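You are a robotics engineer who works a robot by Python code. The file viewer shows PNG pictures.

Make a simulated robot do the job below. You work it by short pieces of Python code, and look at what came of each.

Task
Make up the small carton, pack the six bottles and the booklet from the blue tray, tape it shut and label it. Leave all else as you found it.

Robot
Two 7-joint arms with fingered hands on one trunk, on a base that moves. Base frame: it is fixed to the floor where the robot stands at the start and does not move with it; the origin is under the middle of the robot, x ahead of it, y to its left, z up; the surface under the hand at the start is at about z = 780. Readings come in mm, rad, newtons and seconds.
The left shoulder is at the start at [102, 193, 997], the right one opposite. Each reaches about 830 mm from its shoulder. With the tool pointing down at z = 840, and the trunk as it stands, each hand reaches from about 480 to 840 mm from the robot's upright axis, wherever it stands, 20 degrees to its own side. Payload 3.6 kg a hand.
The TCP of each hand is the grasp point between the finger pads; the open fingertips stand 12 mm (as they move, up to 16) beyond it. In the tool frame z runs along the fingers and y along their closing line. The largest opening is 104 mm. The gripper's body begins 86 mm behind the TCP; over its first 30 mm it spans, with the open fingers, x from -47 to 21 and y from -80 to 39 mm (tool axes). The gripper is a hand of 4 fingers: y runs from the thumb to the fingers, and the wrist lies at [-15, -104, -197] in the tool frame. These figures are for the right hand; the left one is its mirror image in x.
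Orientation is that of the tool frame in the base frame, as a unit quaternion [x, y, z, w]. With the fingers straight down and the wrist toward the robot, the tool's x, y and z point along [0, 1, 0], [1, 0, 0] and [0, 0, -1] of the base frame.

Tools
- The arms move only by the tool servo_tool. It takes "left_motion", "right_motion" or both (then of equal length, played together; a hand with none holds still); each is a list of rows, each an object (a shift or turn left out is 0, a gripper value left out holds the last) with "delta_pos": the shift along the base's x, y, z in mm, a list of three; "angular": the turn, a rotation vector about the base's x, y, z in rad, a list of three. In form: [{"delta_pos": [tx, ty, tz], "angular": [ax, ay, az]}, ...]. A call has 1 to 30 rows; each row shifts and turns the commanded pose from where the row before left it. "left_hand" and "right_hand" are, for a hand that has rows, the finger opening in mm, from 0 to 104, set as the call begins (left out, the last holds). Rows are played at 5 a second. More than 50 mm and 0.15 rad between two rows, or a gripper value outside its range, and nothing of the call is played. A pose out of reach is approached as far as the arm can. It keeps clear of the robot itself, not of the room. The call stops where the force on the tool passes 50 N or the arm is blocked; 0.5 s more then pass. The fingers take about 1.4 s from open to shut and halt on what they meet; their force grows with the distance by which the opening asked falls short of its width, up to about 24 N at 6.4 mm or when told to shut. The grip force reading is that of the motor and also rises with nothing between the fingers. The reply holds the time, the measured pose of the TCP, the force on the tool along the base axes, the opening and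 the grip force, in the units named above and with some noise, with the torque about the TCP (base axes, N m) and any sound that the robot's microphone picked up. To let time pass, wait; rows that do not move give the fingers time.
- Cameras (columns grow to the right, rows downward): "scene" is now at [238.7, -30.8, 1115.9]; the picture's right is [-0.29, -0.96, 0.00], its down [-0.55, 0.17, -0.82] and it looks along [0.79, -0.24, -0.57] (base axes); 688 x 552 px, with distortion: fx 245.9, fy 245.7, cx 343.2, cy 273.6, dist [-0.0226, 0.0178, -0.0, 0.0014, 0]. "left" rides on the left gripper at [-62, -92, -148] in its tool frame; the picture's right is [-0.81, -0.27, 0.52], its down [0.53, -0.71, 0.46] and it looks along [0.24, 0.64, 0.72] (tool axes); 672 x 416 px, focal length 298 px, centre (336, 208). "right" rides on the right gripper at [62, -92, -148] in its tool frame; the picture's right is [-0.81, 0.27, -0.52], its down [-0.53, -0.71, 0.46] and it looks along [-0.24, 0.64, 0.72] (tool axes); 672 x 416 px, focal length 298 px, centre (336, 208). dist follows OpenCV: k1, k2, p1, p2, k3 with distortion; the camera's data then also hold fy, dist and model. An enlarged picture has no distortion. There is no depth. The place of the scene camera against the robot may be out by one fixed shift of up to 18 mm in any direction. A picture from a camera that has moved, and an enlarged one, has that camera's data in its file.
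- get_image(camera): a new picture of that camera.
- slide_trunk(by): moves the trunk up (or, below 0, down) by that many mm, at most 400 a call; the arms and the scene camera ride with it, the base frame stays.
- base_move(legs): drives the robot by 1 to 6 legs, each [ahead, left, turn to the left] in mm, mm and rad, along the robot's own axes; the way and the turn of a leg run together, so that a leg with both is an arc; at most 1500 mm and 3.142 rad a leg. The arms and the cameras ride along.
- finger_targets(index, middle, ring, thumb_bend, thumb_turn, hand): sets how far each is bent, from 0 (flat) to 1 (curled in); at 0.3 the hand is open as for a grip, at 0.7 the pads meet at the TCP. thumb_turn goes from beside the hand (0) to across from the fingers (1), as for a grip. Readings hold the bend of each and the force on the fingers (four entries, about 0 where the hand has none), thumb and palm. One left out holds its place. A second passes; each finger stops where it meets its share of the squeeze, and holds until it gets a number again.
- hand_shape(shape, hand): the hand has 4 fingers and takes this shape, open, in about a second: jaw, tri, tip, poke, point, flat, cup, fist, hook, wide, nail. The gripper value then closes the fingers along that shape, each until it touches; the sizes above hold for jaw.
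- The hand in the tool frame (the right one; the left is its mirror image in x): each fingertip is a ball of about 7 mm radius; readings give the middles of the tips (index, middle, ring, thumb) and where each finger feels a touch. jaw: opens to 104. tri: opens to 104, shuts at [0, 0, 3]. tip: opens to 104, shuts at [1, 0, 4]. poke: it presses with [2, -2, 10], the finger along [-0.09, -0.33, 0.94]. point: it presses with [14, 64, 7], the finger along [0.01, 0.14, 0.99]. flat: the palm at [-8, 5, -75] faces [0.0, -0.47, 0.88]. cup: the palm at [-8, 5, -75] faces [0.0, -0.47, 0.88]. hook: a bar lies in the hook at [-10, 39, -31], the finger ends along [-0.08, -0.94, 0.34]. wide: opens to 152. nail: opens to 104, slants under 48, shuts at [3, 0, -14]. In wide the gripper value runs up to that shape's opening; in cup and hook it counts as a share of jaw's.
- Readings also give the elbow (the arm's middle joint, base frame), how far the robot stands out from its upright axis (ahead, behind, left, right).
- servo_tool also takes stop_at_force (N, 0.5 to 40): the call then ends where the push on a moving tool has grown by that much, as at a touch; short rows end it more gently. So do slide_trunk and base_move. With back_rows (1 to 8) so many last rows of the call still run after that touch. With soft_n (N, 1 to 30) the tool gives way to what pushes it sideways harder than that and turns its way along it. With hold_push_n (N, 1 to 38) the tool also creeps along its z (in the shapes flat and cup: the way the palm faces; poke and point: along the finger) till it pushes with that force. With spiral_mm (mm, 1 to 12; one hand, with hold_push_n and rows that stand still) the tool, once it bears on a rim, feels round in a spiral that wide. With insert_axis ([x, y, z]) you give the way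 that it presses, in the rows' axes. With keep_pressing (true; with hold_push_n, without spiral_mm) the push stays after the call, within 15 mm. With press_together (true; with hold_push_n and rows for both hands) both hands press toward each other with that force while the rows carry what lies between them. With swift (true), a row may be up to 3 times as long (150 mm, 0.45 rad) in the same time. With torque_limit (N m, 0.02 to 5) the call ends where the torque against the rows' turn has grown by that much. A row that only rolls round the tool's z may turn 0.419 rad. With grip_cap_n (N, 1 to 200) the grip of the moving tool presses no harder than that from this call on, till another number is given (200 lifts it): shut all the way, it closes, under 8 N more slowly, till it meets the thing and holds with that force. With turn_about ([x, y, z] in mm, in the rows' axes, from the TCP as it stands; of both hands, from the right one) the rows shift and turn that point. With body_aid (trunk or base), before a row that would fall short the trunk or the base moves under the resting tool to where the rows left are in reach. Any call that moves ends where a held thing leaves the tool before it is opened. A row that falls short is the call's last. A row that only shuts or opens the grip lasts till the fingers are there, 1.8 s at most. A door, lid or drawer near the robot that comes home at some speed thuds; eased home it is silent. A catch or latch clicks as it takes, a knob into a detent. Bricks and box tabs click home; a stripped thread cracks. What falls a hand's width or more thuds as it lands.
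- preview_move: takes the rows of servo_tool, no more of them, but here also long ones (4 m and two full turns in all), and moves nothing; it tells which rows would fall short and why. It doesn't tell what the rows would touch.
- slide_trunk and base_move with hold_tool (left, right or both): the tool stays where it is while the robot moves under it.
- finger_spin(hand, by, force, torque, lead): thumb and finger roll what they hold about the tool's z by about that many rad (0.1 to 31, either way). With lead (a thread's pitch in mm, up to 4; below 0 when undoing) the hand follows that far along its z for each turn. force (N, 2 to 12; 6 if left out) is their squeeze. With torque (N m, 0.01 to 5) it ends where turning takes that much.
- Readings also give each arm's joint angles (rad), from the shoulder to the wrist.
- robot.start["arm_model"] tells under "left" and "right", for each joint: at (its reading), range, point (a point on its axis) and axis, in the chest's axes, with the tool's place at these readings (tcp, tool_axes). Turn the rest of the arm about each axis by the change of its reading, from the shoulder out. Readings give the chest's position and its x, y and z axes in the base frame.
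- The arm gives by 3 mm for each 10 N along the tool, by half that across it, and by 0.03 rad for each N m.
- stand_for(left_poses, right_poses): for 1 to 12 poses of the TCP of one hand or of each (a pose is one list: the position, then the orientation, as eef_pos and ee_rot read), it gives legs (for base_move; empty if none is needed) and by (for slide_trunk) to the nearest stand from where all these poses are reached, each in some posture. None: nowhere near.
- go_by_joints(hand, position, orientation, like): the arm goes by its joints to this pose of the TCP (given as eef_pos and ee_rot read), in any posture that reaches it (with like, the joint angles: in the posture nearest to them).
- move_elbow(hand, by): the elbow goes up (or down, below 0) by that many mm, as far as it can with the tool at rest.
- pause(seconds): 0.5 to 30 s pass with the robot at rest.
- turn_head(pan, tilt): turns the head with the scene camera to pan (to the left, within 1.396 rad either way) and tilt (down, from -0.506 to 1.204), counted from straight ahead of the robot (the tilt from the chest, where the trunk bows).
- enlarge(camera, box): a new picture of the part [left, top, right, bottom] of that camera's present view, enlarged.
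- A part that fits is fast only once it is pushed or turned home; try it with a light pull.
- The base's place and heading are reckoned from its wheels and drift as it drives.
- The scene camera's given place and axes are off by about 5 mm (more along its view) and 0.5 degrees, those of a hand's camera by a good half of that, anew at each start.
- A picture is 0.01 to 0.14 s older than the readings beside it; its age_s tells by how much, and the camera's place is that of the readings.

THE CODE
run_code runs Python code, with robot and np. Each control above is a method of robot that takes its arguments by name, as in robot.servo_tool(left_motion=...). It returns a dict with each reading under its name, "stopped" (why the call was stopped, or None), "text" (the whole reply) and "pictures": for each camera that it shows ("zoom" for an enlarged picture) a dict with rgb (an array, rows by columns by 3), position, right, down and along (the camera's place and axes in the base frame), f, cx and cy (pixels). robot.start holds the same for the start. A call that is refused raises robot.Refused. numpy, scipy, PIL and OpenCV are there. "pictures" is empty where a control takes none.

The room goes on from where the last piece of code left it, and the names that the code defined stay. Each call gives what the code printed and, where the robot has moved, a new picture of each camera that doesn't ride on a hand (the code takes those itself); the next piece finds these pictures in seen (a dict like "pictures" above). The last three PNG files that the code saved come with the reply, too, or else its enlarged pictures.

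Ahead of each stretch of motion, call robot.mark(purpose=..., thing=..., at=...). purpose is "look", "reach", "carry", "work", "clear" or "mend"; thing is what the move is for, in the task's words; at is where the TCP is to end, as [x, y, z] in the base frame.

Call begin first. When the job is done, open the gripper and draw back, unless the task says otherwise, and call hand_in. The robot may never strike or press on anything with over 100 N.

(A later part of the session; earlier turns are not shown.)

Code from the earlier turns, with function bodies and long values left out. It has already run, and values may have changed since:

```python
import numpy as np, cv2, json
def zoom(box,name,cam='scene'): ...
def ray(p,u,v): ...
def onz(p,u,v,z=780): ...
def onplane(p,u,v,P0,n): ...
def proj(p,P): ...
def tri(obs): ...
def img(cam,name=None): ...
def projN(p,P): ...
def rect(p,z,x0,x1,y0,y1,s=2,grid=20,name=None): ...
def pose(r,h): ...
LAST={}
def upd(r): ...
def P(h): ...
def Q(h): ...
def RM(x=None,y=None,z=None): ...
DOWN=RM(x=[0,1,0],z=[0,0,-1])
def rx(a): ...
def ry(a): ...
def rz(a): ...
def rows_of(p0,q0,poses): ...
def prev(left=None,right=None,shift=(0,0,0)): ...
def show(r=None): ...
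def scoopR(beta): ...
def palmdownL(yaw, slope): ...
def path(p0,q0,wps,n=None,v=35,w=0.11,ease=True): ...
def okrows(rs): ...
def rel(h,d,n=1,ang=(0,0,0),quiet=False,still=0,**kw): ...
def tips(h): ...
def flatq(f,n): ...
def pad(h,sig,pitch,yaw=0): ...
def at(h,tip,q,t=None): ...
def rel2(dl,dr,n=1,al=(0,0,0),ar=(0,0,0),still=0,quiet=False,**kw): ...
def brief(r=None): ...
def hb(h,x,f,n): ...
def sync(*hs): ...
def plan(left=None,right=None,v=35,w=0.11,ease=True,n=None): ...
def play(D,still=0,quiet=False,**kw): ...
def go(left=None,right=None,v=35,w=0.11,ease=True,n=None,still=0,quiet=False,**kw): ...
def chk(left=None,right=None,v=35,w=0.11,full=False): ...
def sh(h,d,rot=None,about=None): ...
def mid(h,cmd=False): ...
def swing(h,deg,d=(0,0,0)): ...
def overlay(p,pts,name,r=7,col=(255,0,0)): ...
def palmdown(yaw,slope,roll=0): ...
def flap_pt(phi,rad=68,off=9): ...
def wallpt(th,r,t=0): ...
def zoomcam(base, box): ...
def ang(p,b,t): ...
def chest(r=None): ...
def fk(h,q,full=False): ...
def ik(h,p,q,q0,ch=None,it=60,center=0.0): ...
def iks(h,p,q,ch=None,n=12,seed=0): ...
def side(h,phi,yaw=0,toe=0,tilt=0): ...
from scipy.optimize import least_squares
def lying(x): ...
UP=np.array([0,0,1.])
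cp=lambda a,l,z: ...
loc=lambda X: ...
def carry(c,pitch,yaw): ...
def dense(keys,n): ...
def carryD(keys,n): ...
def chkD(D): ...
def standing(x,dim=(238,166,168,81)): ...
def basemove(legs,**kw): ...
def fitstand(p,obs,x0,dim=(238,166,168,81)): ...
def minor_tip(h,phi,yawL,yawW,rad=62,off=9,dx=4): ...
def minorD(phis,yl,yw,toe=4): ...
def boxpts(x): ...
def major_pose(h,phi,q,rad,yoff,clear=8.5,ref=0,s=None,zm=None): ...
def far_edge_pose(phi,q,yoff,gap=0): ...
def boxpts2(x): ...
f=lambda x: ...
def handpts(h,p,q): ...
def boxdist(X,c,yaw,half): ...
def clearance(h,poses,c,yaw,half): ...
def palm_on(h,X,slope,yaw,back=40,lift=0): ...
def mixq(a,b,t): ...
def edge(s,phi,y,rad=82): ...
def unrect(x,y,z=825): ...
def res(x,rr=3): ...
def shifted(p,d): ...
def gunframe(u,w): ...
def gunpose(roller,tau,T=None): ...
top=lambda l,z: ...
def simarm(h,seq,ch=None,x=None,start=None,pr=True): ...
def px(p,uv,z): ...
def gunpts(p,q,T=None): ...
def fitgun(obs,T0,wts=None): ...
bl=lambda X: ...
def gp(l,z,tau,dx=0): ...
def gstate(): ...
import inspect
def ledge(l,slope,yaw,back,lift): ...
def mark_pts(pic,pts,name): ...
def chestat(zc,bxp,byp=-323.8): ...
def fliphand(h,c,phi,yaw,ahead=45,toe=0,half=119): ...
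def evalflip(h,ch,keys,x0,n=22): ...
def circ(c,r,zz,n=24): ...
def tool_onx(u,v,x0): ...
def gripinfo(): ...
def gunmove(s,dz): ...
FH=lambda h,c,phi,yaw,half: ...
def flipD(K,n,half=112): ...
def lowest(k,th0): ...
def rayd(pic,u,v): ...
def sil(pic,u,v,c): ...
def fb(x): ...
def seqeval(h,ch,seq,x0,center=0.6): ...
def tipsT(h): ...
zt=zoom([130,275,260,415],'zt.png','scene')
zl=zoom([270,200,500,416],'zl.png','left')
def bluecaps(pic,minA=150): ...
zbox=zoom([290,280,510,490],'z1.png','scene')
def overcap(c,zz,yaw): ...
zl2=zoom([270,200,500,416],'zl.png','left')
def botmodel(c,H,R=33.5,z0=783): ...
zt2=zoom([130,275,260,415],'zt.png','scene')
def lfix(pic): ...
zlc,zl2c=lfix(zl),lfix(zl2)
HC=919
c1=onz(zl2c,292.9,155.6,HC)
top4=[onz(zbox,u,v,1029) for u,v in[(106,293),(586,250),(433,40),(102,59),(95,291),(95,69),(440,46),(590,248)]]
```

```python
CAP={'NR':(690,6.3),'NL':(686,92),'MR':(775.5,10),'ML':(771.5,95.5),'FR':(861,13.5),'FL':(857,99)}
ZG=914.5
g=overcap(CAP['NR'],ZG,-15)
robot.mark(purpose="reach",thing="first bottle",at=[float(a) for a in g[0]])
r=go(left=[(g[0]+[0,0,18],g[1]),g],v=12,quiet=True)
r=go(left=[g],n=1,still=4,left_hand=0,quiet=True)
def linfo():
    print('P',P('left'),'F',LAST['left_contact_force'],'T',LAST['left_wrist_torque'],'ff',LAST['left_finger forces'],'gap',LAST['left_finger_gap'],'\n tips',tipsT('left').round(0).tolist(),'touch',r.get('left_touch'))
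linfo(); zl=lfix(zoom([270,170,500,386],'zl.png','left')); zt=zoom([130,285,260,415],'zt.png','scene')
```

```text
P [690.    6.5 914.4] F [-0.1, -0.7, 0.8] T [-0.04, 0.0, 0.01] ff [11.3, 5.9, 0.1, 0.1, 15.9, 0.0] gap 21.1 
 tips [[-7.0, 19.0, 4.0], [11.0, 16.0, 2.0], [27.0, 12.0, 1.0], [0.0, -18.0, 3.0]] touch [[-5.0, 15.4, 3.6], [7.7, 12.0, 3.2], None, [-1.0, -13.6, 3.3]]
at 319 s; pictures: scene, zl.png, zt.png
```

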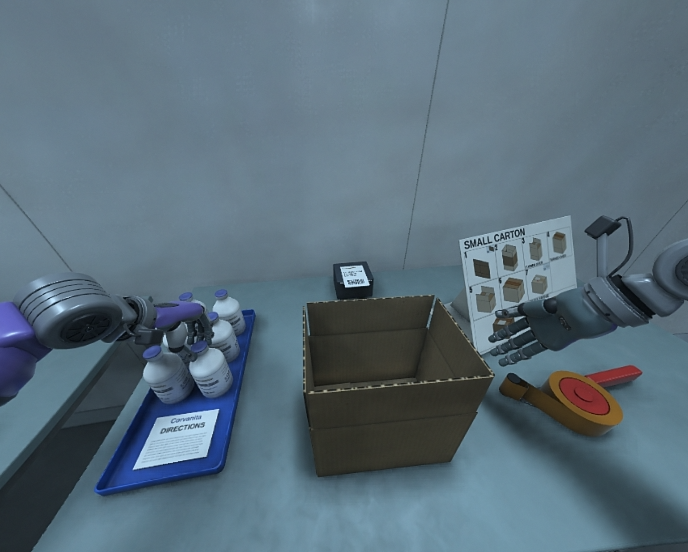

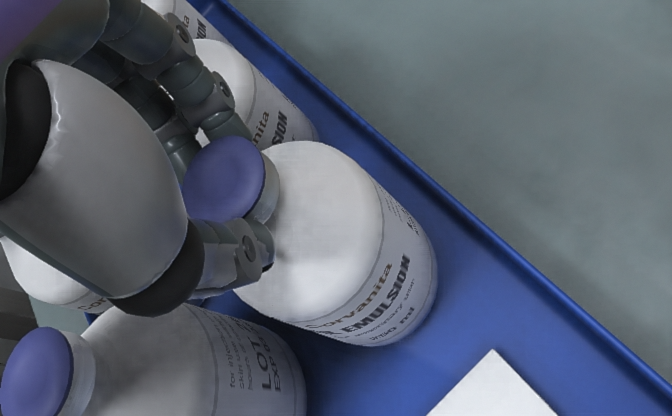

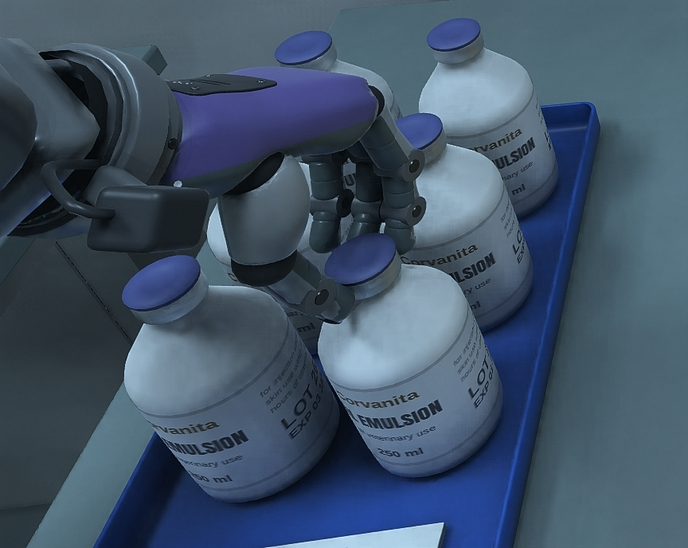

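```python
def carry_wps(c,yaw0,S,ztop=1182):
    c=np.array(c,float); S=np.array(S,float)
    return [overcap(c,985,yaw0),overcap(c+(np.array([660,-150])-c)*0.35,1115,yaw0-12),overcap([655,-160],ztop,-58),overcap(S,ztop,-90)]
WL=carry_wps(CAP['NR'],-15,(615,-385))
chk(left=WL,v=32,w=0.12)
robot.mark(purpose="carry",thing="first bottle into the carton",at=[620,-400,918])
r=go(left=WL,v=32,w=0.12,still=1,quiet=True); linfo()
pl=lfix(img('left','l.png')); ps=img('scene'); zs=zoom([330,100,590,400],'zt.png','scene')
```

```text
20 rows: every row is in reach
P [ 616.2 -385.6 1182.3] F [0.2, -0.2, -3.3] T [0.02, -0.01, 0.0] ff [17.1, 8.8, 0.0, 0.1, 20.4, 0.0] gap 18.9 
 tips [[-4.0, 20.0, 4.0], [12.0, 14.0, 2.0], [27.0, 12.0, 1.0], [-1.0, -17.0, 3.0]] touch [[-4.1, 16.2, 4.3], [8.7, 11.3, 3.4], None, [-2.7, -12.6, 3.5]]
at 323 s; pictures: scene, l.png, zt.png
```

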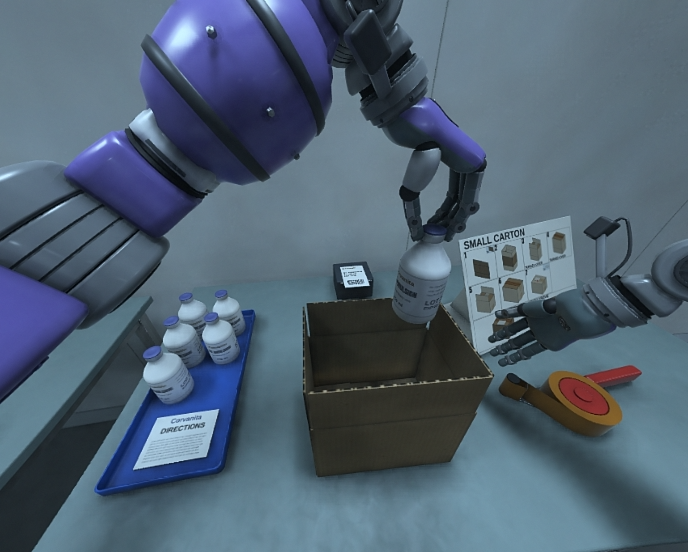

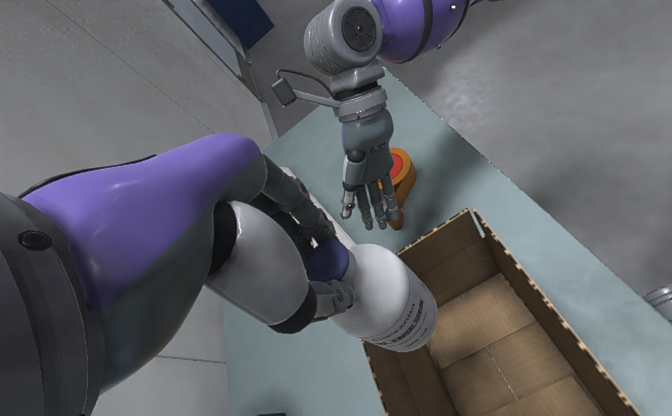

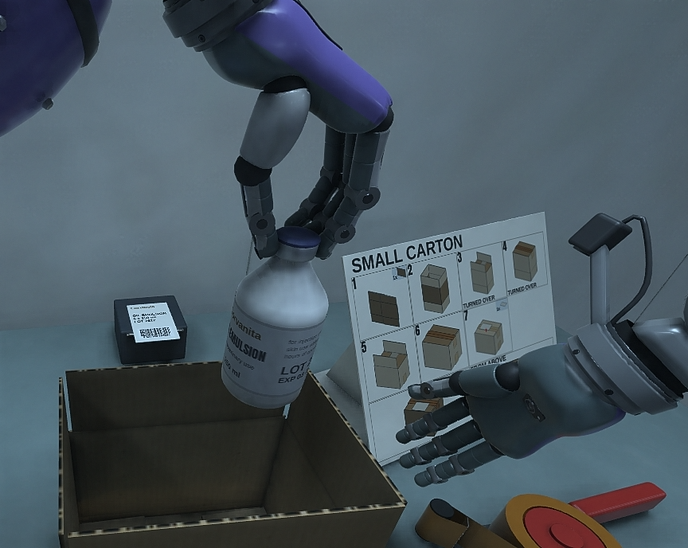

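```python
pt,qt=P('left'),Q('left')
for nm,uv,x0 in[('PIP',(379,198),-5),('DIP',(354,236),-5),('prox',(388,135),-5),('MCP',(392,105),-5),('thumb disc',(247,228),0),('ball',(234,168),0),('heel',(212,62),0),('flange',(190,46),5),('flange2',(163,22),5)]:
    print(nm,qt.inv().apply(onplane(zs,*uv,pt+qt.apply([x0,0,0]),qt.apply([1,0,0]))-pt).round(0))
zl=lfix(zoom([290,200,630,416],'zl.png','left'))
def botpts(capc,ax):
    ax=np.array(ax)/np.linalg.norm(ax); a=np.cross(ax,[0,1,0]);a/=np.linalg.norm(a);b=np.cross(ax,a)
    return [capc-h*ax+r_*(np.cos(t)*a+np.sin(t)*b) for h,r_ in[(1,15),(134,32),(45,33)] for t in np.linspace(0,2*np.pi,20,endpoint=False)]
capc=pt+qt.apply([0,1,-4.5])
flo=[np.array([x,y_+(x-589)*0.04,zz]) for x in(507.5,669) for y_ in(-453.2,-220.3) for zz in(787,946,1029)]
mark_pts(zl,botpts(capc,UP)+flo,'zl.png'); mark_pts(zs,botpts(capc,UP)+flo,'zt.png')
```

```text
PIP [ -5.  53. -31.]
DIP [-5. 44. -4.]
prox [ -5.  45. -70.]
MCP [ -5.  42. -86.]
thumb disc [  0. -31. -11.]
ball [  0. -45. -51.]
heel [   0.  -65. -108.]
flange [   5.  -77. -115.]
flange2 [   5.  -92. -126.]
at 323 s; pictures: zl.png, zt.png
```

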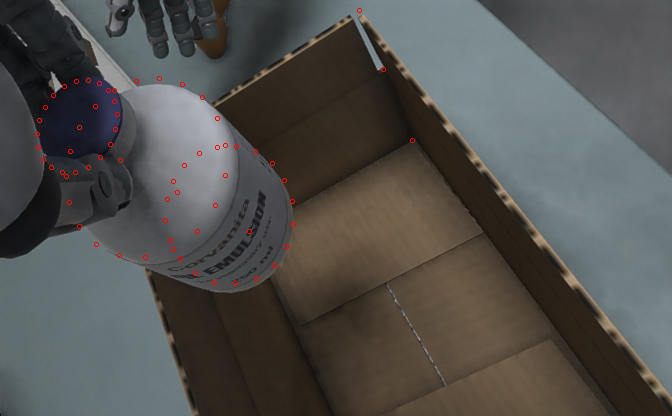

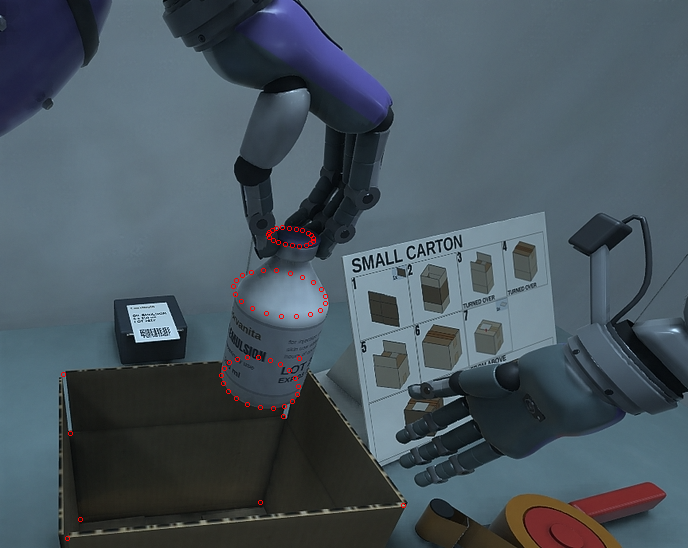

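```python
def slot(sx,sy,lean=0,dz=0,yaw=-90):
    R=rx(-lean); q=R*rz(yaw)*DOWN
    return (np.array([sx,sy,786.5+33*abs(np.sin(np.radians(lean)))+dz])+R.apply([0,0,131.5])-q.apply([0.5,1,0]),q)
S=(620,-406,3)
print(slot(*S)[0])
WL=[slot(618,-400,2,200),slot(*S,110),slot(*S,25),slot(*S,0)]
chk(left=WL,v=22)
r=go(left=WL[:3],v=24,quiet=True); print(LAST['left_contact_force'],LAST['left_finger forces'])
r=go(left=WL[3:],n=5,still=1,quiet=True); linfo()
zl=lfix(zoom([250,60,620,330],'zl.png','left')); zs=zoom([290,230,510,490],'zt.png','scene')
```

```text
[ 619.5  -398.12  919.49]
13 rows: every row is in reach
[0.2, 0.3, -2.9] [16.1, 11.1, 0.0, 0.0, 20.4, 0.0]
P [ 619.3 -398.1  919.2] F [0.1, -1.0, -0.7] T [0.04, -0.02, 0.02] ff [15.0, 7.7, 0.1, 0.1, 20.3, 0.1] gap 18.9 
 tips [[-7.0, 18.0, 4.0], [10.0, 16.0, 4.0], [27.0, 12.0, 1.0], [2.0, -18.0, 2.0]] touch [[-6.4, 15.2, 4.0], [8.7, 12.5, 4.0], None, [0.5, -12.0, 3.5]]
at 327 s; pictures: scene, zl.png, zt.png
```

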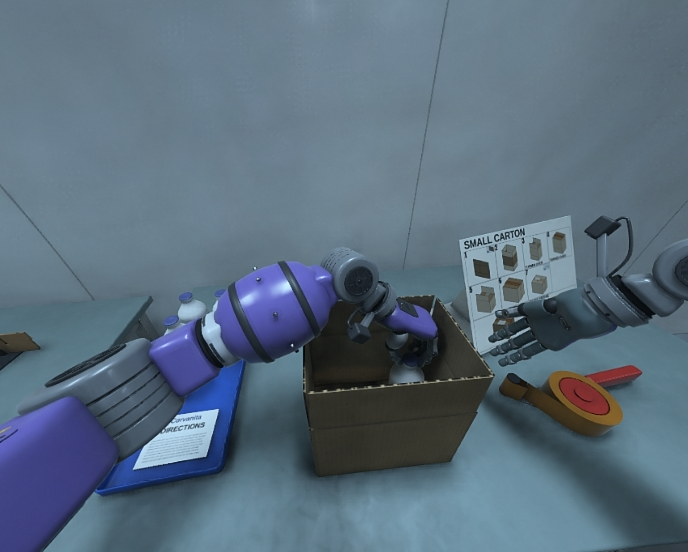

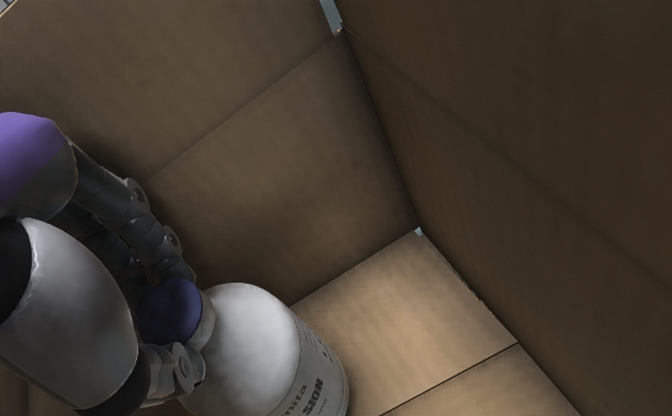

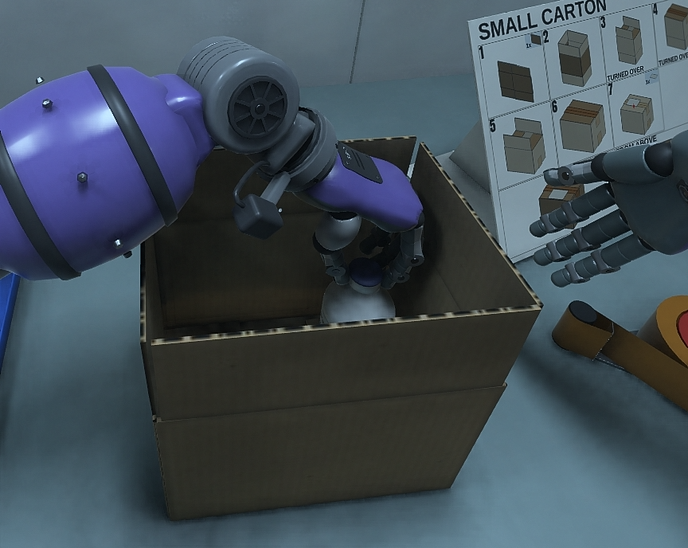

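```python
print('elbow',LAST['left_elbow'],'wrist',P('left')+Q('left').apply([15,-104,-197]),LAST['left_joint angles'])
def release_and_next(S,cn,yawn=-15):
    global r
    robot.mark(purpose="clear",thing="bottle in the carton",at=[float(a) for a in slot(*S,140)[0]])
    r=go(left=[slot(*S,-1)],n=1,still=3,left_hand=38,quiet=True); print('released',LAST['left_contact_force'],LAST['left_finger forces'],LAST['left_finger_gap'])
    up=slot(S[0],S[1],S[2],45); top_=overcap([S[0]+(588-S[0])*0.15,S[1]+(-335-S[1])*0.3],1068,-88)
    r=go(left=[up,top_],v=26,quiet=True)
    return
release_and_next(S,None)
zl=lfix(zoom([230,150,672,416],'zl.png','left')); print(bluecaps(zl))
```

```text
elbow [504.0, -30.0, 1061.8] wrist [ 635.47 -284.39 1110.66] [1.592, 0.14, -1.208, 1.461, 1.361, -1.145, -0.412]
released [-0.6, 0.6, -1.9] [0.5, 1.8, 0.1, 0.0, 0.0, 0.0] 40.6
[(260.7, 227.2, 12, 20, 0.91), (16.9, 17.7, 39, 49, 0.88)]
at 330 s; pictures: scene, zl.png
```

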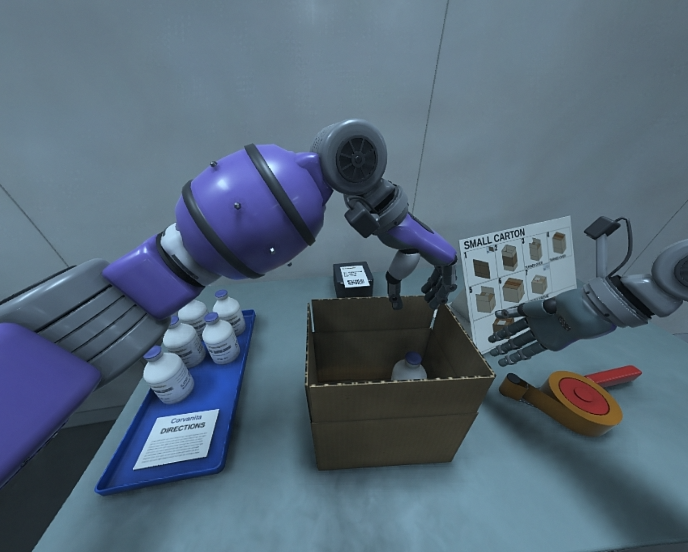

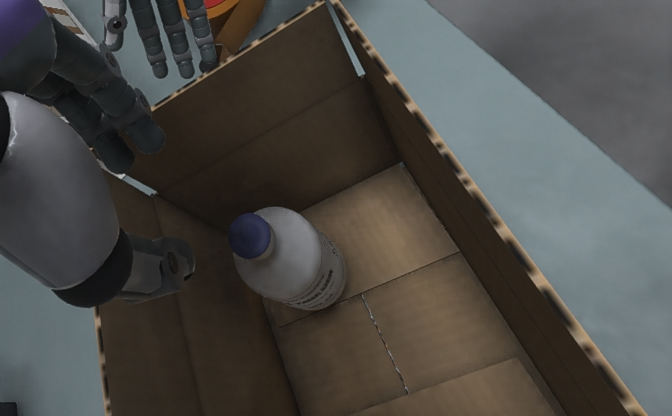

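```python
zbox=zoom([290,280,510,490],'z1.png','scene')
print(onz(zl,249,235,923),[onz(zl,u,v,787).round(1) for u,v in[(402,163),(458,252),(281,326),(518,358),(363,294),(407,393)]],[onz(zl,u,v,945).round(1) for u,v in[(364,76),(156,194)]])
```

```text
[ 622.4  -405.42  923.  ] [array([ 503.8, -455.7,  787. ]), array([ 508.2, -373.7,  787. ]), array([ 662.9, -373.8,  787. ]), array([ 515.7, -300.7,  787. ]), array([ 587.8, -372.2,  787. ]), array([ 592.9, -302.4,  787. ])] [array([ 506.4, -456.7,  945. ]), array([ 670.6, -454.8,  945. ])]
at 330 s; pictures: z1.png
```

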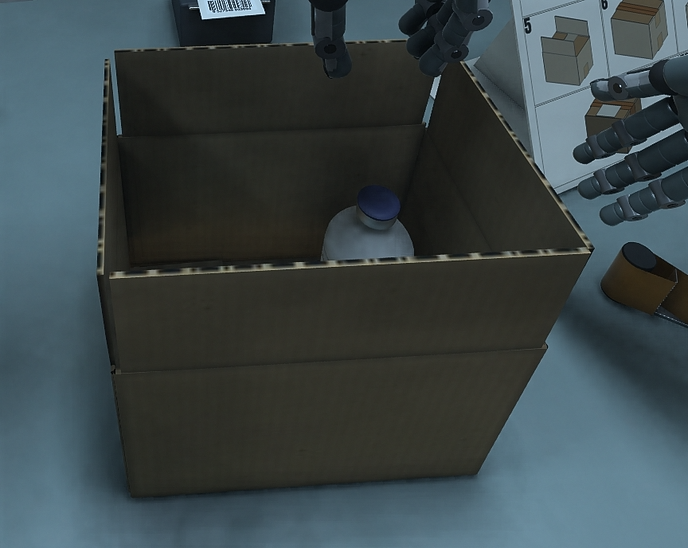

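```python
def fitbox(pic,tops,hinges,bots,x0=None):
    # tops: flap top corner pixels NL,NR,FR,FL (major flaps); hinges: wall top corners; bots: bottom near corners
    def corner(x,sx,sy,zz,L=238,W=166):
        e1=rz(x[2]+x[3]).apply([1,0,0]); e2=rz(x[2]).apply([0,1,0])
        return np.array([x[0],x[1],zz])+sx*W/2*e1+sy*L/2*e2
    sg=[(-1,1),(-1,-1),(1,-1),(1,1)]
    def f(x):
        out=[]
        for lst,zz,dl,dw in[(tops,1029+x[4],-7,-3.3),(hinges,946+x[4],0,0),(bots,780+x[4],0,0)]:
            for (sx,sy),uv in zip(sg,lst):
                if uv is None: continue
                inner=(lst is hinges and sx>0)
                out+=list(proj(pic,corner(x,sx,sy,zz,238+dl-(6.6 if inner else 0),166+dw-(6.6 if inner else 0)))-np.array(uv))
        return np.r_[out,x[4]*0.3]
    s=least_squares(f,x0 if x0 is not None else [588,-336,0,2.5,0]); print(s.x.round(1),s.fun.round(0)); return s.x
xb=fitbox(zbox,[(110,275),(589,250),None,(115,50)],[(112,373),(548,346),(423,124),(120,136)],[(131,497),(478,475)])
print(onz(zbox,378,203,923))
```

```text
[ 588.8 -340.8   -2.6    2.2    6. ] [-4.  6.  5.  5. -3.  1.  0. -1.  1. -0.  4.  1.  0.  2. -0. -7. -4. -9.  2.]
[ 619.67 -408.67  923.  ]
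at 330 s; pictures: none, as the robot has not moved
```

```python
def fetch(nm,yaw0,S,label):
    global r
    g=overcap(CAP[nm],ZG,yaw0); c=np.array(CAP[nm],float)
    robot.mark(purpose="reach",thing=label,at=[float(a) for a in g[0]])
    WL=[overcap([635,-200],1075,-68),overcap(c+[-8,-35],1005,yaw0-6),(g[0]+[0,0,35],g[1]),(g[0]+[0,0,12],g[1]),g]
    R_,n,D=plan(left=WL,v=34,w=0.12); D['left']=D['left'][:-1]+[((D['left'][-2][0]+g[0])/2,g[1]),g]
    if not chkD(D): print('check rows')
    r=play(D,quiet=True,left_hand=54)
    if r['stopped'] or max(LAST['left_finger forces'])>0.8: linfo(); return False
    r=go(left=[g],n=1,still=4,left_hand=0,quiet=True); linfo()
    if LAST['left_finger forces'][4]<8: return False
    robot.mark(purpose="carry",thing=label+" into the carton",at=[float(a) for a in slot(*S)[0]])
    WL=carry_wps(c,yaw0,S[:2])[:3]+[slot(S[0]+(590-S[0])*0.12,S[1]+(-340-S[1])*0.12,S[2]*0.5,262)]
    r=go(left=WL,v=34,w=0.12,quiet=True); linfo()
    return True
S2=(548.5,-407.5,3)
ok=fetch('NL',-35,S2,'second bottle')
def hangview():
    global zl,zs
    pt,qt=P('left'),Q('left'); capc=pt+qt.apply([0.5,1,-4.5]); ax=-qt.apply([0,0,1])
    zl=lfix(zoom([290,200,630,416],'zl.png','left')); u,v=proj(img('scene'),pt); zs=zoom([max(0,min(428,int(u)-130)),170,max(0,min(428,int(u)-130))+260,450],'zt.png','scene')
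    mark_pts(zl,botpts(capc,ax),'zl.png'); mark_pts(zs,botpts(capc,ax),'zt.png')
hangview()
```

```text
True every row is in reach
check rows
P [686.2  90.6 914.8] F [-0.4, -0.4, 0.6] T [-0.02, -0.03, -0.02] ff [12.1, 6.8, 0.0, 0.0, 17.8, 0.0] gap 19.4 
 tips [[-6.0, 18.0, 4.0], [12.0, 16.0, 4.0], [27.0, 11.0, 1.0], [0.0, -19.0, 3.0]] touch [[-3.9, 13.4, 4.8], [8.8, 11.4, 3.8], None, [-0.6, -13.4, 3.1]]
P [ 554.4 -393.5 1180.2] F [0.8, -0.3, -2.1] T [0.02, 0.01, 0.0] ff [13.0, 7.9, 0.0, 0.0, 19.4, 0.0] gap 18.3 
 tips [[-8.0, 17.0, 4.0], [12.0, 16.0, 4.0], [27.0, 11.0, 1.0], [1.0, -19.0, 2.0]] touch [[-5.9, 12.5, 4.2], [8.5, 12.0, 3.8], None, [1.2, -14.1, 2.4]]
at 342 s; pictures: scene, zl.png, zt.png
```

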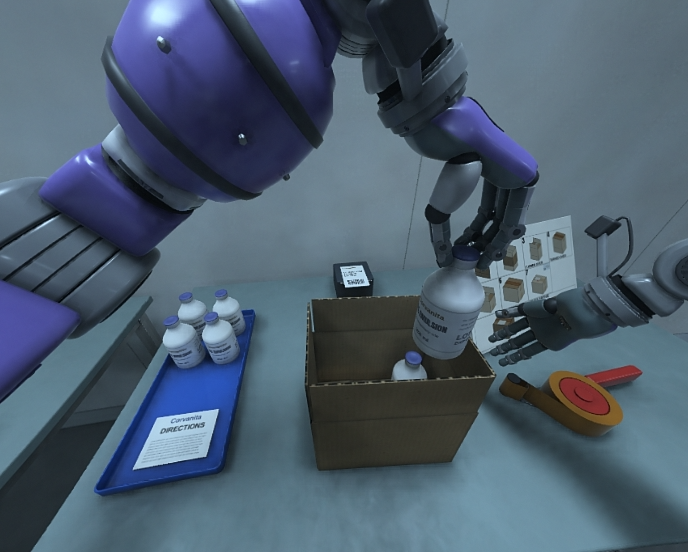

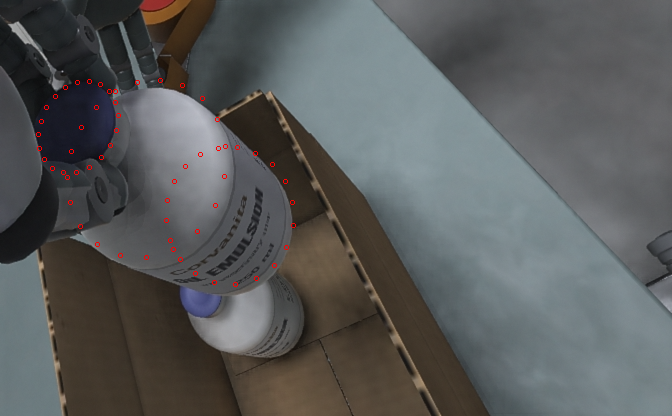

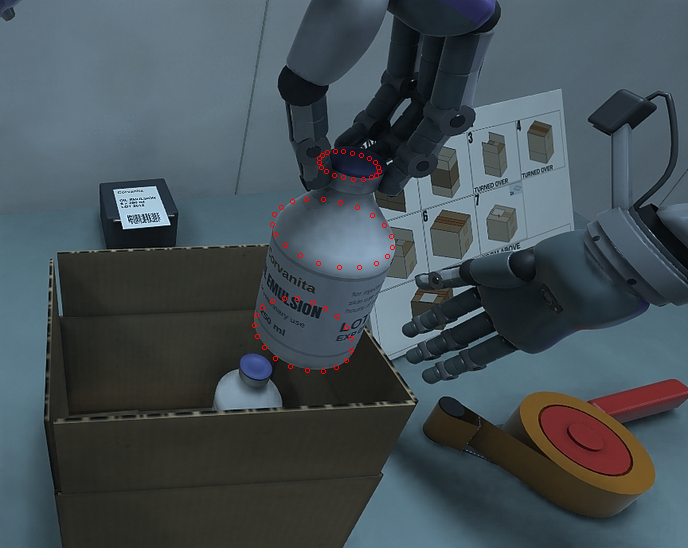

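```python
def lower(S,ent=(0,0)):
    global r
    WL=[slot(S[0]+ent[0],S[1]+ent[1],S[2]*0.8,205),slot(*S,120),slot(*S,25)]
    r=go(left=WL,v=24,quiet=True); print('above',LAST['left_contact_force'],LAST['left_finger forces'])
    F=np.array(LAST['left_contact_force'])
    if r['stopped'] or F[2]>-1.5 or np.hypot(F[0],F[1])>2.2: linfo(); return False
    r=go(left=[slot(*S,-0.7)],n=5,still=1,quiet=True); linfo()
    return True
def release(S,shift=(0,0)):
    global r
    robot.mark(purpose="clear",thing="bottle in the carton",at=[float(a) for a in slot(*S,140)[0]])
    S_=(S[0]+shift[0],S[1]+shift[1],S[2])
    r=go(left=[slot(*S_,-1)],n=1,still=3,left_hand=38,quiet=True); print('released',LAST['left_contact_force'],LAST['left_finger forces'],LAST['left_finger_gap'])
    up=slot(*S_,22); up2=slot(S_[0]+(588-S[0])*0.1,S_[1]+(-340-S[1])*0.15,S[2],55); top_=overcap([S[0]+(588-S[0])*0.2,S[1]+(-340-S[1])*0.4],1068,-88)
    r=go(left=[up,up2,top_],v=26,quiet=True)
def boxview():
    global zl,zbox
    zl=lfix(zoom([230,130,672,416],'zl.png','left')); zbox=zoom([290,280,510,490],'z1.png','scene')
if lower(S2,(3.5,3)): release(S2,(0,1.5))
boxview()
```

```text
above [-0.6, -0.7, -3.4] [13.8, 9.6, 0.1, 0.1, 21.6, 0.0]
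P [ 548.8 -399.8  920.8] F [-1.2, -0.1, 1.1] T [-0.01, 0.02, -0.02] ff [14.3, 10.0, 0.1, 0.0, 21.7, 0.1] gap 19.2 
 tips [[-7.0, 16.0, 4.0], [11.0, 15.0, 4.0], [27.0, 11.0, 1.0], [-2.0, -19.0, 2.0]] touch [[-5.0, 13.0, 4.4], [8.7, 11.8, 4.1], None, [-0.6, -14.6, 3.0]]
released [0.2, -0.5, -0.1] [0.0, 0.0, 0.0, 0.0, 0.0, 0.0] 40.2
at 349 s; pictures: scene, zl.png, z1.png
```

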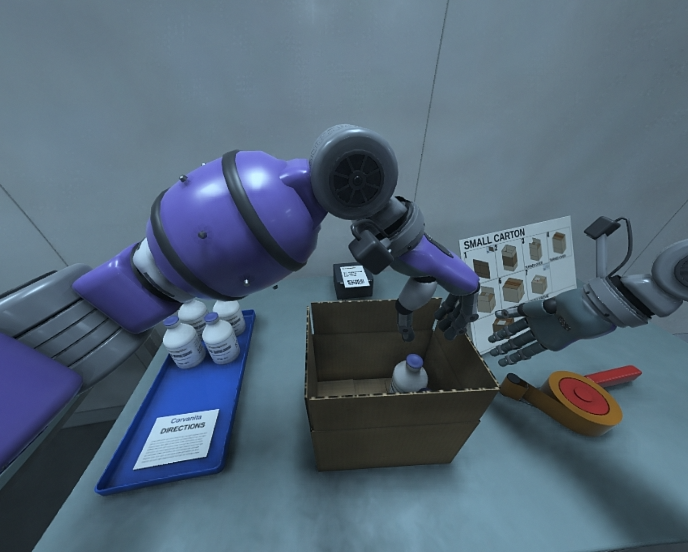

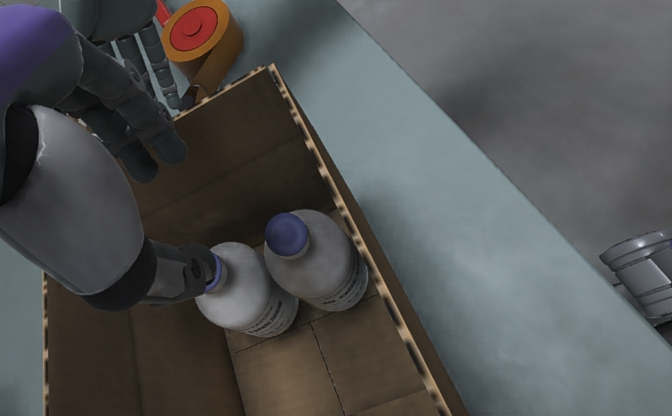

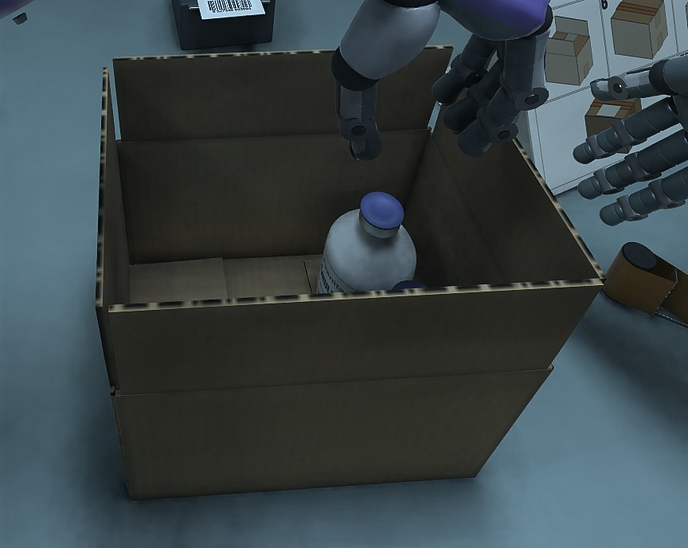

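```python
print('b2',onz(zl,286,233,923),'b1',onz(zbox,382,210,923))
print('floor',[onz(zl,u,v,787).round(1) for u,v in[(237,352),(313,320),(378,293),(345,414),(428,392),(245,415)]])
print('tops L',[onz(zl,u,v,1029).round(1) for u,v in[(277,65),(440,405),(45,285),(46,410)]])
print('tops S',[onz(zbox,u,v,1029).round(1) for u,v in[(110,307),(600,283),(452,46),(113,58),(99,305),(105,69)]])
print('hinge S',[onz(zbox,u,v,946).round(1) for u,v in[(113,394),(552,367),(432,128),(119,141)]],'floor S',[onz(zbox,u,v,787).round(1) for u,v in[(129,264),(305,256)]],[onz(zbox,u,v,780).round(1) for u,v in[(130,500),(476,477)]])
```

```text
b2 [ 548.04 -402.4   923.  ] b1 [ 613.54 -409.51  923.  ]
floor [array([ 666.1, -373.4,  787. ]), array([ 586. , -373.2,  787. ]), array([ 523.8, -372.7,  787. ]), array([ 592. , -302.5,  787. ]), array([ 526. , -298.3,  787. ]), array([ 676.2, -325.2,  787. ])]
tops L [array([ 492.6, -447.3, 1029. ]), array([ 502.5, -288.8, 1029. ]), array([ 668.1, -396.2, 1029. ]), array([ 671. , -334.9, 1029. ])]
tops S [array([ 503.4, -226.1, 1029. ]), array([ 491.7, -453.8, 1029. ]), array([ 663.5, -458.8, 1029. ]), array([ 674.6, -226.3, 1029. ]), array([ 504.9, -221.1, 1029. ]), array([ 664.1, -221.1, 1029. ])]
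hinge S [array([ 502.9, -221.3,  946. ]), array([ 492.2, -458.1,  946. ]), array([ 664.8, -463. ,  946. ]), array([ 676. , -224.6,  946. ])] floor S [array([ 675.7, -222.5,  787. ]), array([ 667.4, -380.1,  787. ])] [array([ 507.2, -220.5,  780. ]), array([ 495.8, -459.7,  780. ])]
at 349 s; pictures: none, as the robot has not moved
```

```python
def slot(sx,sy,lean=0,dz=0,yaw=-90,lx=0):
    lx=LX; R=ry(-lx)*rx(-lean); q=R*rz(yaw)*DOWN
    return (np.array([sx,sy,787.3+33*abs(np.sin(np.radians(np.hypot(lean,lx))))+dz])+R.apply([0,0,131.5])-q.apply([0.5,1,0]),q)
LX=0
S3=(552.5,-260.5,-4)
print(slot(*S3)[0]); simarm('left',[slot(*S3,262),slot(*S3,0)])
ok=fetch('MR',-30,S3,'third bottle'); hangview()
```

```text
[ 552.   -268.68  920.85]
[ 552. -269. 1183.] [ 2.17  0.44 -1.08  1.78  1.91 -1.5  -0.12] 0.0 [ 506.   65. 1242.] 0.51 wrist [ 567. -179. 1387.]
[ 552. -269.  921.] [ 1.72  0.57 -1.41  1.98  1.44 -1.1  -0.22] 0.0 [ 484.   98. 1106.] 0.54 wrist [ 567. -179. 1125.]
True every row is in reach
check rows
P [774.3   8.3 915.3] F [-0.5, 0.0, -0.8] T [0.02, 0.01, 0.04] ff [13.1, 6.3, 0.1, 0.0, 19.2, 0.0] gap 20.6 
 tips [[-6.0, 17.0, 4.0], [12.0, 15.0, 4.0], [27.0, 12.0, 1.0], [-0.0, -19.0, 2.0]] touch [[-6.2, 14.3, 4.2], [8.9, 10.7, 2.8], None, [-1.0, -13.9, 1.9]]
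P [ 556.3 -272.7 1183.3] F [-0.1, 0.0, -2.1] T [0.01, -0.03, 0.01] ff [14.4, 7.7, 0.0, 0.0, 19.6, 0.1] gap 20.6 
 tips [[-6.0, 19.0, 4.0], [12.0, 15.0, 4.0], [27.0, 12.0, 1.0], [-1.0, -17.0, 2.0]] touch [[-4.7, 15.6, 4.1], [8.7, 12.3, 3.4], None, [-1.3, -13.3, 1.6]]
at 360 s; pictures: scene, zl.png, zt.png
```

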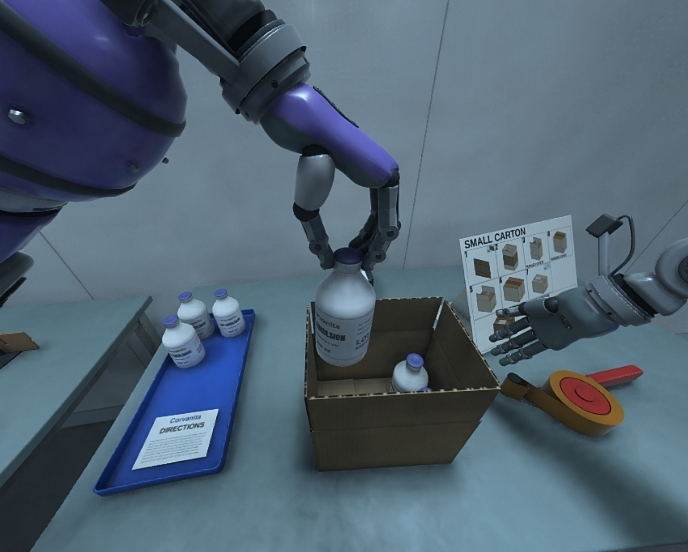

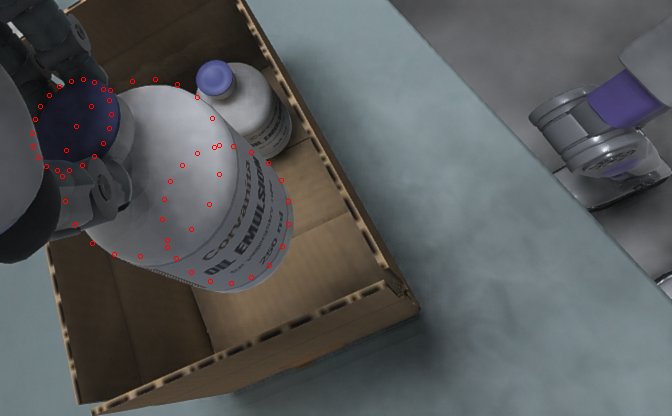

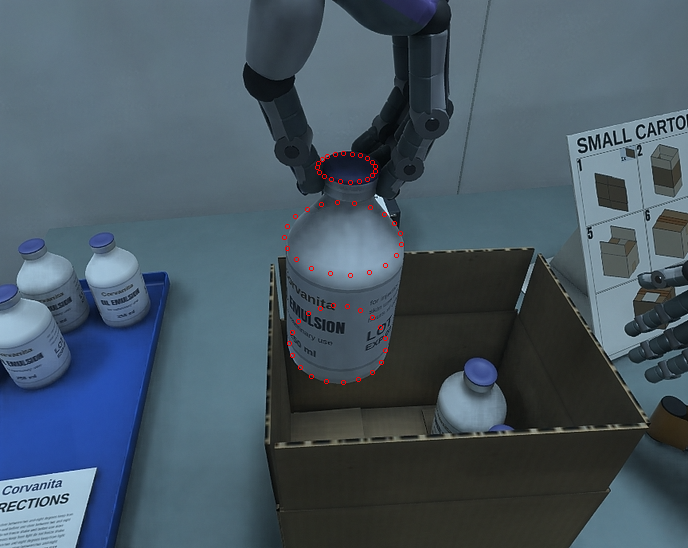

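```python
print([onz(zl,u,v,1028).round(1) for u,v in[(95,410),(383,285),(385,268),(78,400)]],onz(zl,215,77,922).round(1))
if lower(S3,(3,-6)): release(S3,(0,-1))
boxview()
```

```text
[array([ 665.9, -218.1, 1028. ]), array([ 509.3, -216.9, 1028. ]), array([ 504.7, -222.5, 1028. ]), array([ 674.3, -225.3, 1028. ])] [ 547.7 -403.7  922. ]
above [-0.2, -0.1, -1.9] [14.5, 8.8, 0.0, 0.1, 19.1, 0.0]
P [ 551.3 -268.6  921.8] F [0.5, -0.7, 0.3] T [-0.06, 0.01, -0.01] ff [14.6, 8.7, 0.0, 0.0, 19.7, 0.0] gap 19.9 
 tips [[-5.0, 19.0, 4.0], [12.0, 15.0, 4.0], [27.0, 12.0, 1.0], [-0.0, -18.0, 2.0]] touch [[-3.6, 15.3, 3.3], [9.3, 11.9, 4.2], None, [-0.4, -14.0, 2.3]]
released [-0.3, -0.9, -1.7] [0.0, 0.0, 0.1, 0.0, 1.9, 0.0] 39.2
at 367 s; pictures: scene, zl.png, z1.png
```

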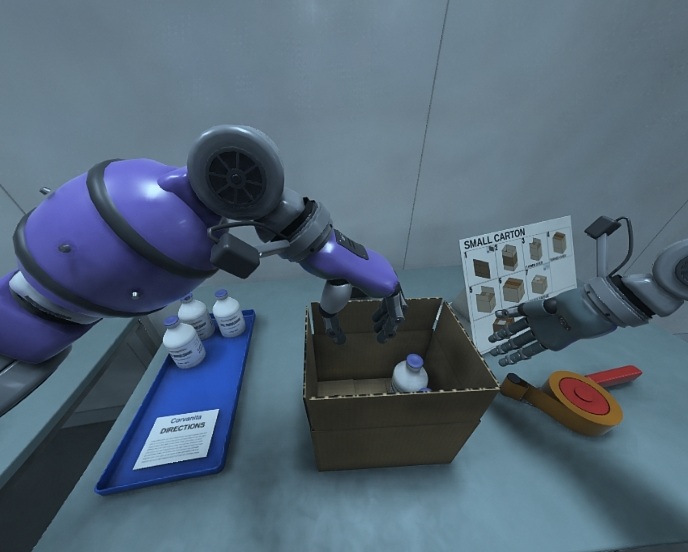

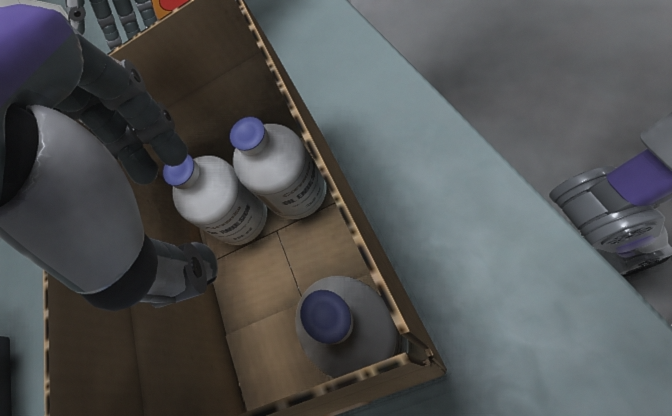

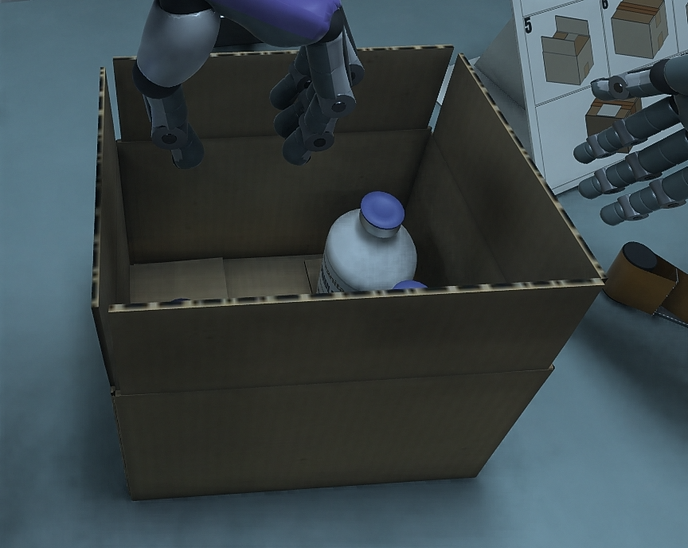

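```python
print('b3',onz(zl,326,316,922).round(1),'b2',onz(zl,247,133,922).round(1),'b1',onz(zl,179,170,924).round(1),'far wall floor',onz(zl,226,333,789).round(1),onz(zl,242,412,789).round(1),'far flap',onz(zl,46,290,1032).round(1),onz(zl,47,410,1032).round(1))
LX=2.5; S4=(625,-260.5,-4)
ok=fetch('ML',-30,S4,'fourth bottle'); hangview()
```

```text
b3 [ 550.4 -257.7  922. ] b2 [ 548.7 -404.3  922. ] b1 [ 616.  -404.8  924. ] far wall floor [ 675.3 -303.9  789. ] [ 681.9 -239.7  789. ] far flap [ 668.9 -303.1 1032. ] [ 671.6 -245.6 1032. ]
True every row is in reach
check rows
P [771.1  96.  914.2] F [-0.1, 0.1, 0.2] T [-0.07, -0.04, 0.02] ff [11.1, 5.8, 0.0, 0.0, 17.7, 0.0] gap 19.0 
 tips [[-7.0, 18.0, 4.0], [12.0, 16.0, 3.0], [27.0, 10.0, 1.0], [-0.0, -19.0, 4.0]] touch [[-6.0, 14.0, 3.5], [9.6, 12.2, 3.9], None, [0.3, -13.6, 2.5]]
P [ 616.1 -271.6 1182.9] F [0.1, 0.1, -2.6] T [0.0, 0.01, 0.02] ff [14.2, 7.9, 0.0, 0.0, 21.0, 0.0] gap 17.3 
 tips [[-7.0, 19.0, 4.0], [11.0, 17.0, 5.0], [27.0, 10.0, 1.0], [-1.0, -19.0, 3.0]] touch [[-5.3, 15.0, 4.5], [8.8, 12.3, 3.8], None, [-0.2, -13.4, 3.1]]
at 378 s; pictures: scene, zl.png, zt.png
```

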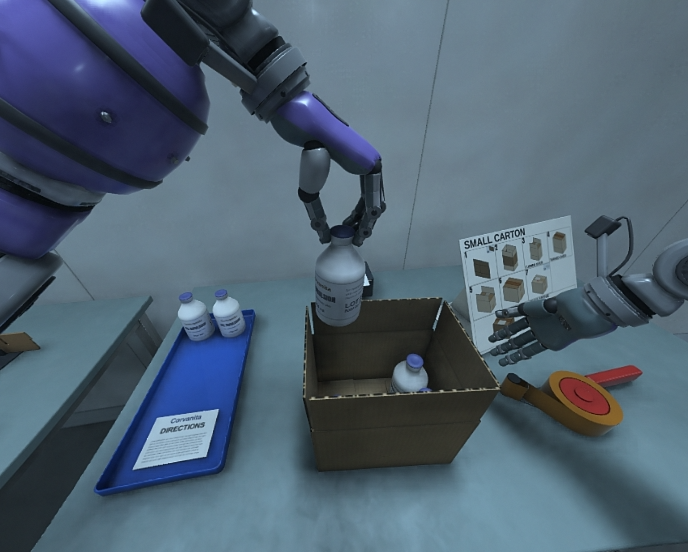

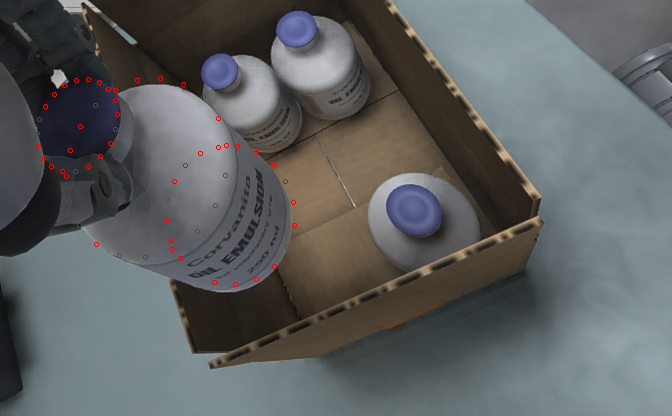

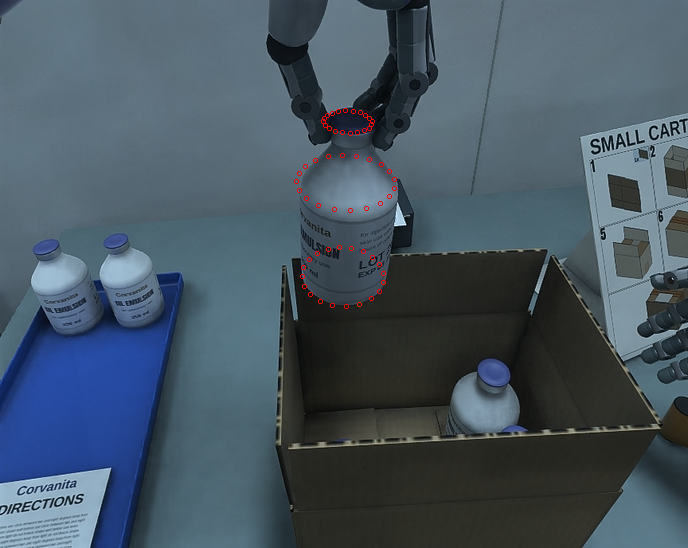

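```python
_slot=slot
def slot(sx,sy,lean=0,dz=0,yaw=-90): return _slot(sx,sy,lean,dz+DZ,yaw)
DZ=1.8; S4=(627,-260,-4)
if lower(S4,(-3,-6)): release(S4,(0,-1))
boxview()
```

```text
above [0.4, 0.4, -2.5] [15.0, 7.2, 0.1, 0.0, 21.3, 0.0]
P [ 622.7 -267.3  923. ] F [0.3, -0.2, -2.8] T [0.0, 0.02, -0.03] ff [16.9, 7.4, 0.1, 0.0, 21.8, 0.0] gap 17.6 
 tips [[-9.0, 18.0, 4.0], [11.0, 14.0, 4.0], [27.0, 10.0, 1.0], [-1.0, -19.0, 3.0]] touch [[-8.4, 13.9, 3.9], [6.7, 11.6, 2.7], None, [-1.1, -12.6, 2.8]]
released [0.1, -1.6, 0.0] [0.1, 0.0, 0.0, 0.0, 3.0, 0.0] 40.1
at 385 s; pictures: scene, zl.png, z1.png
```

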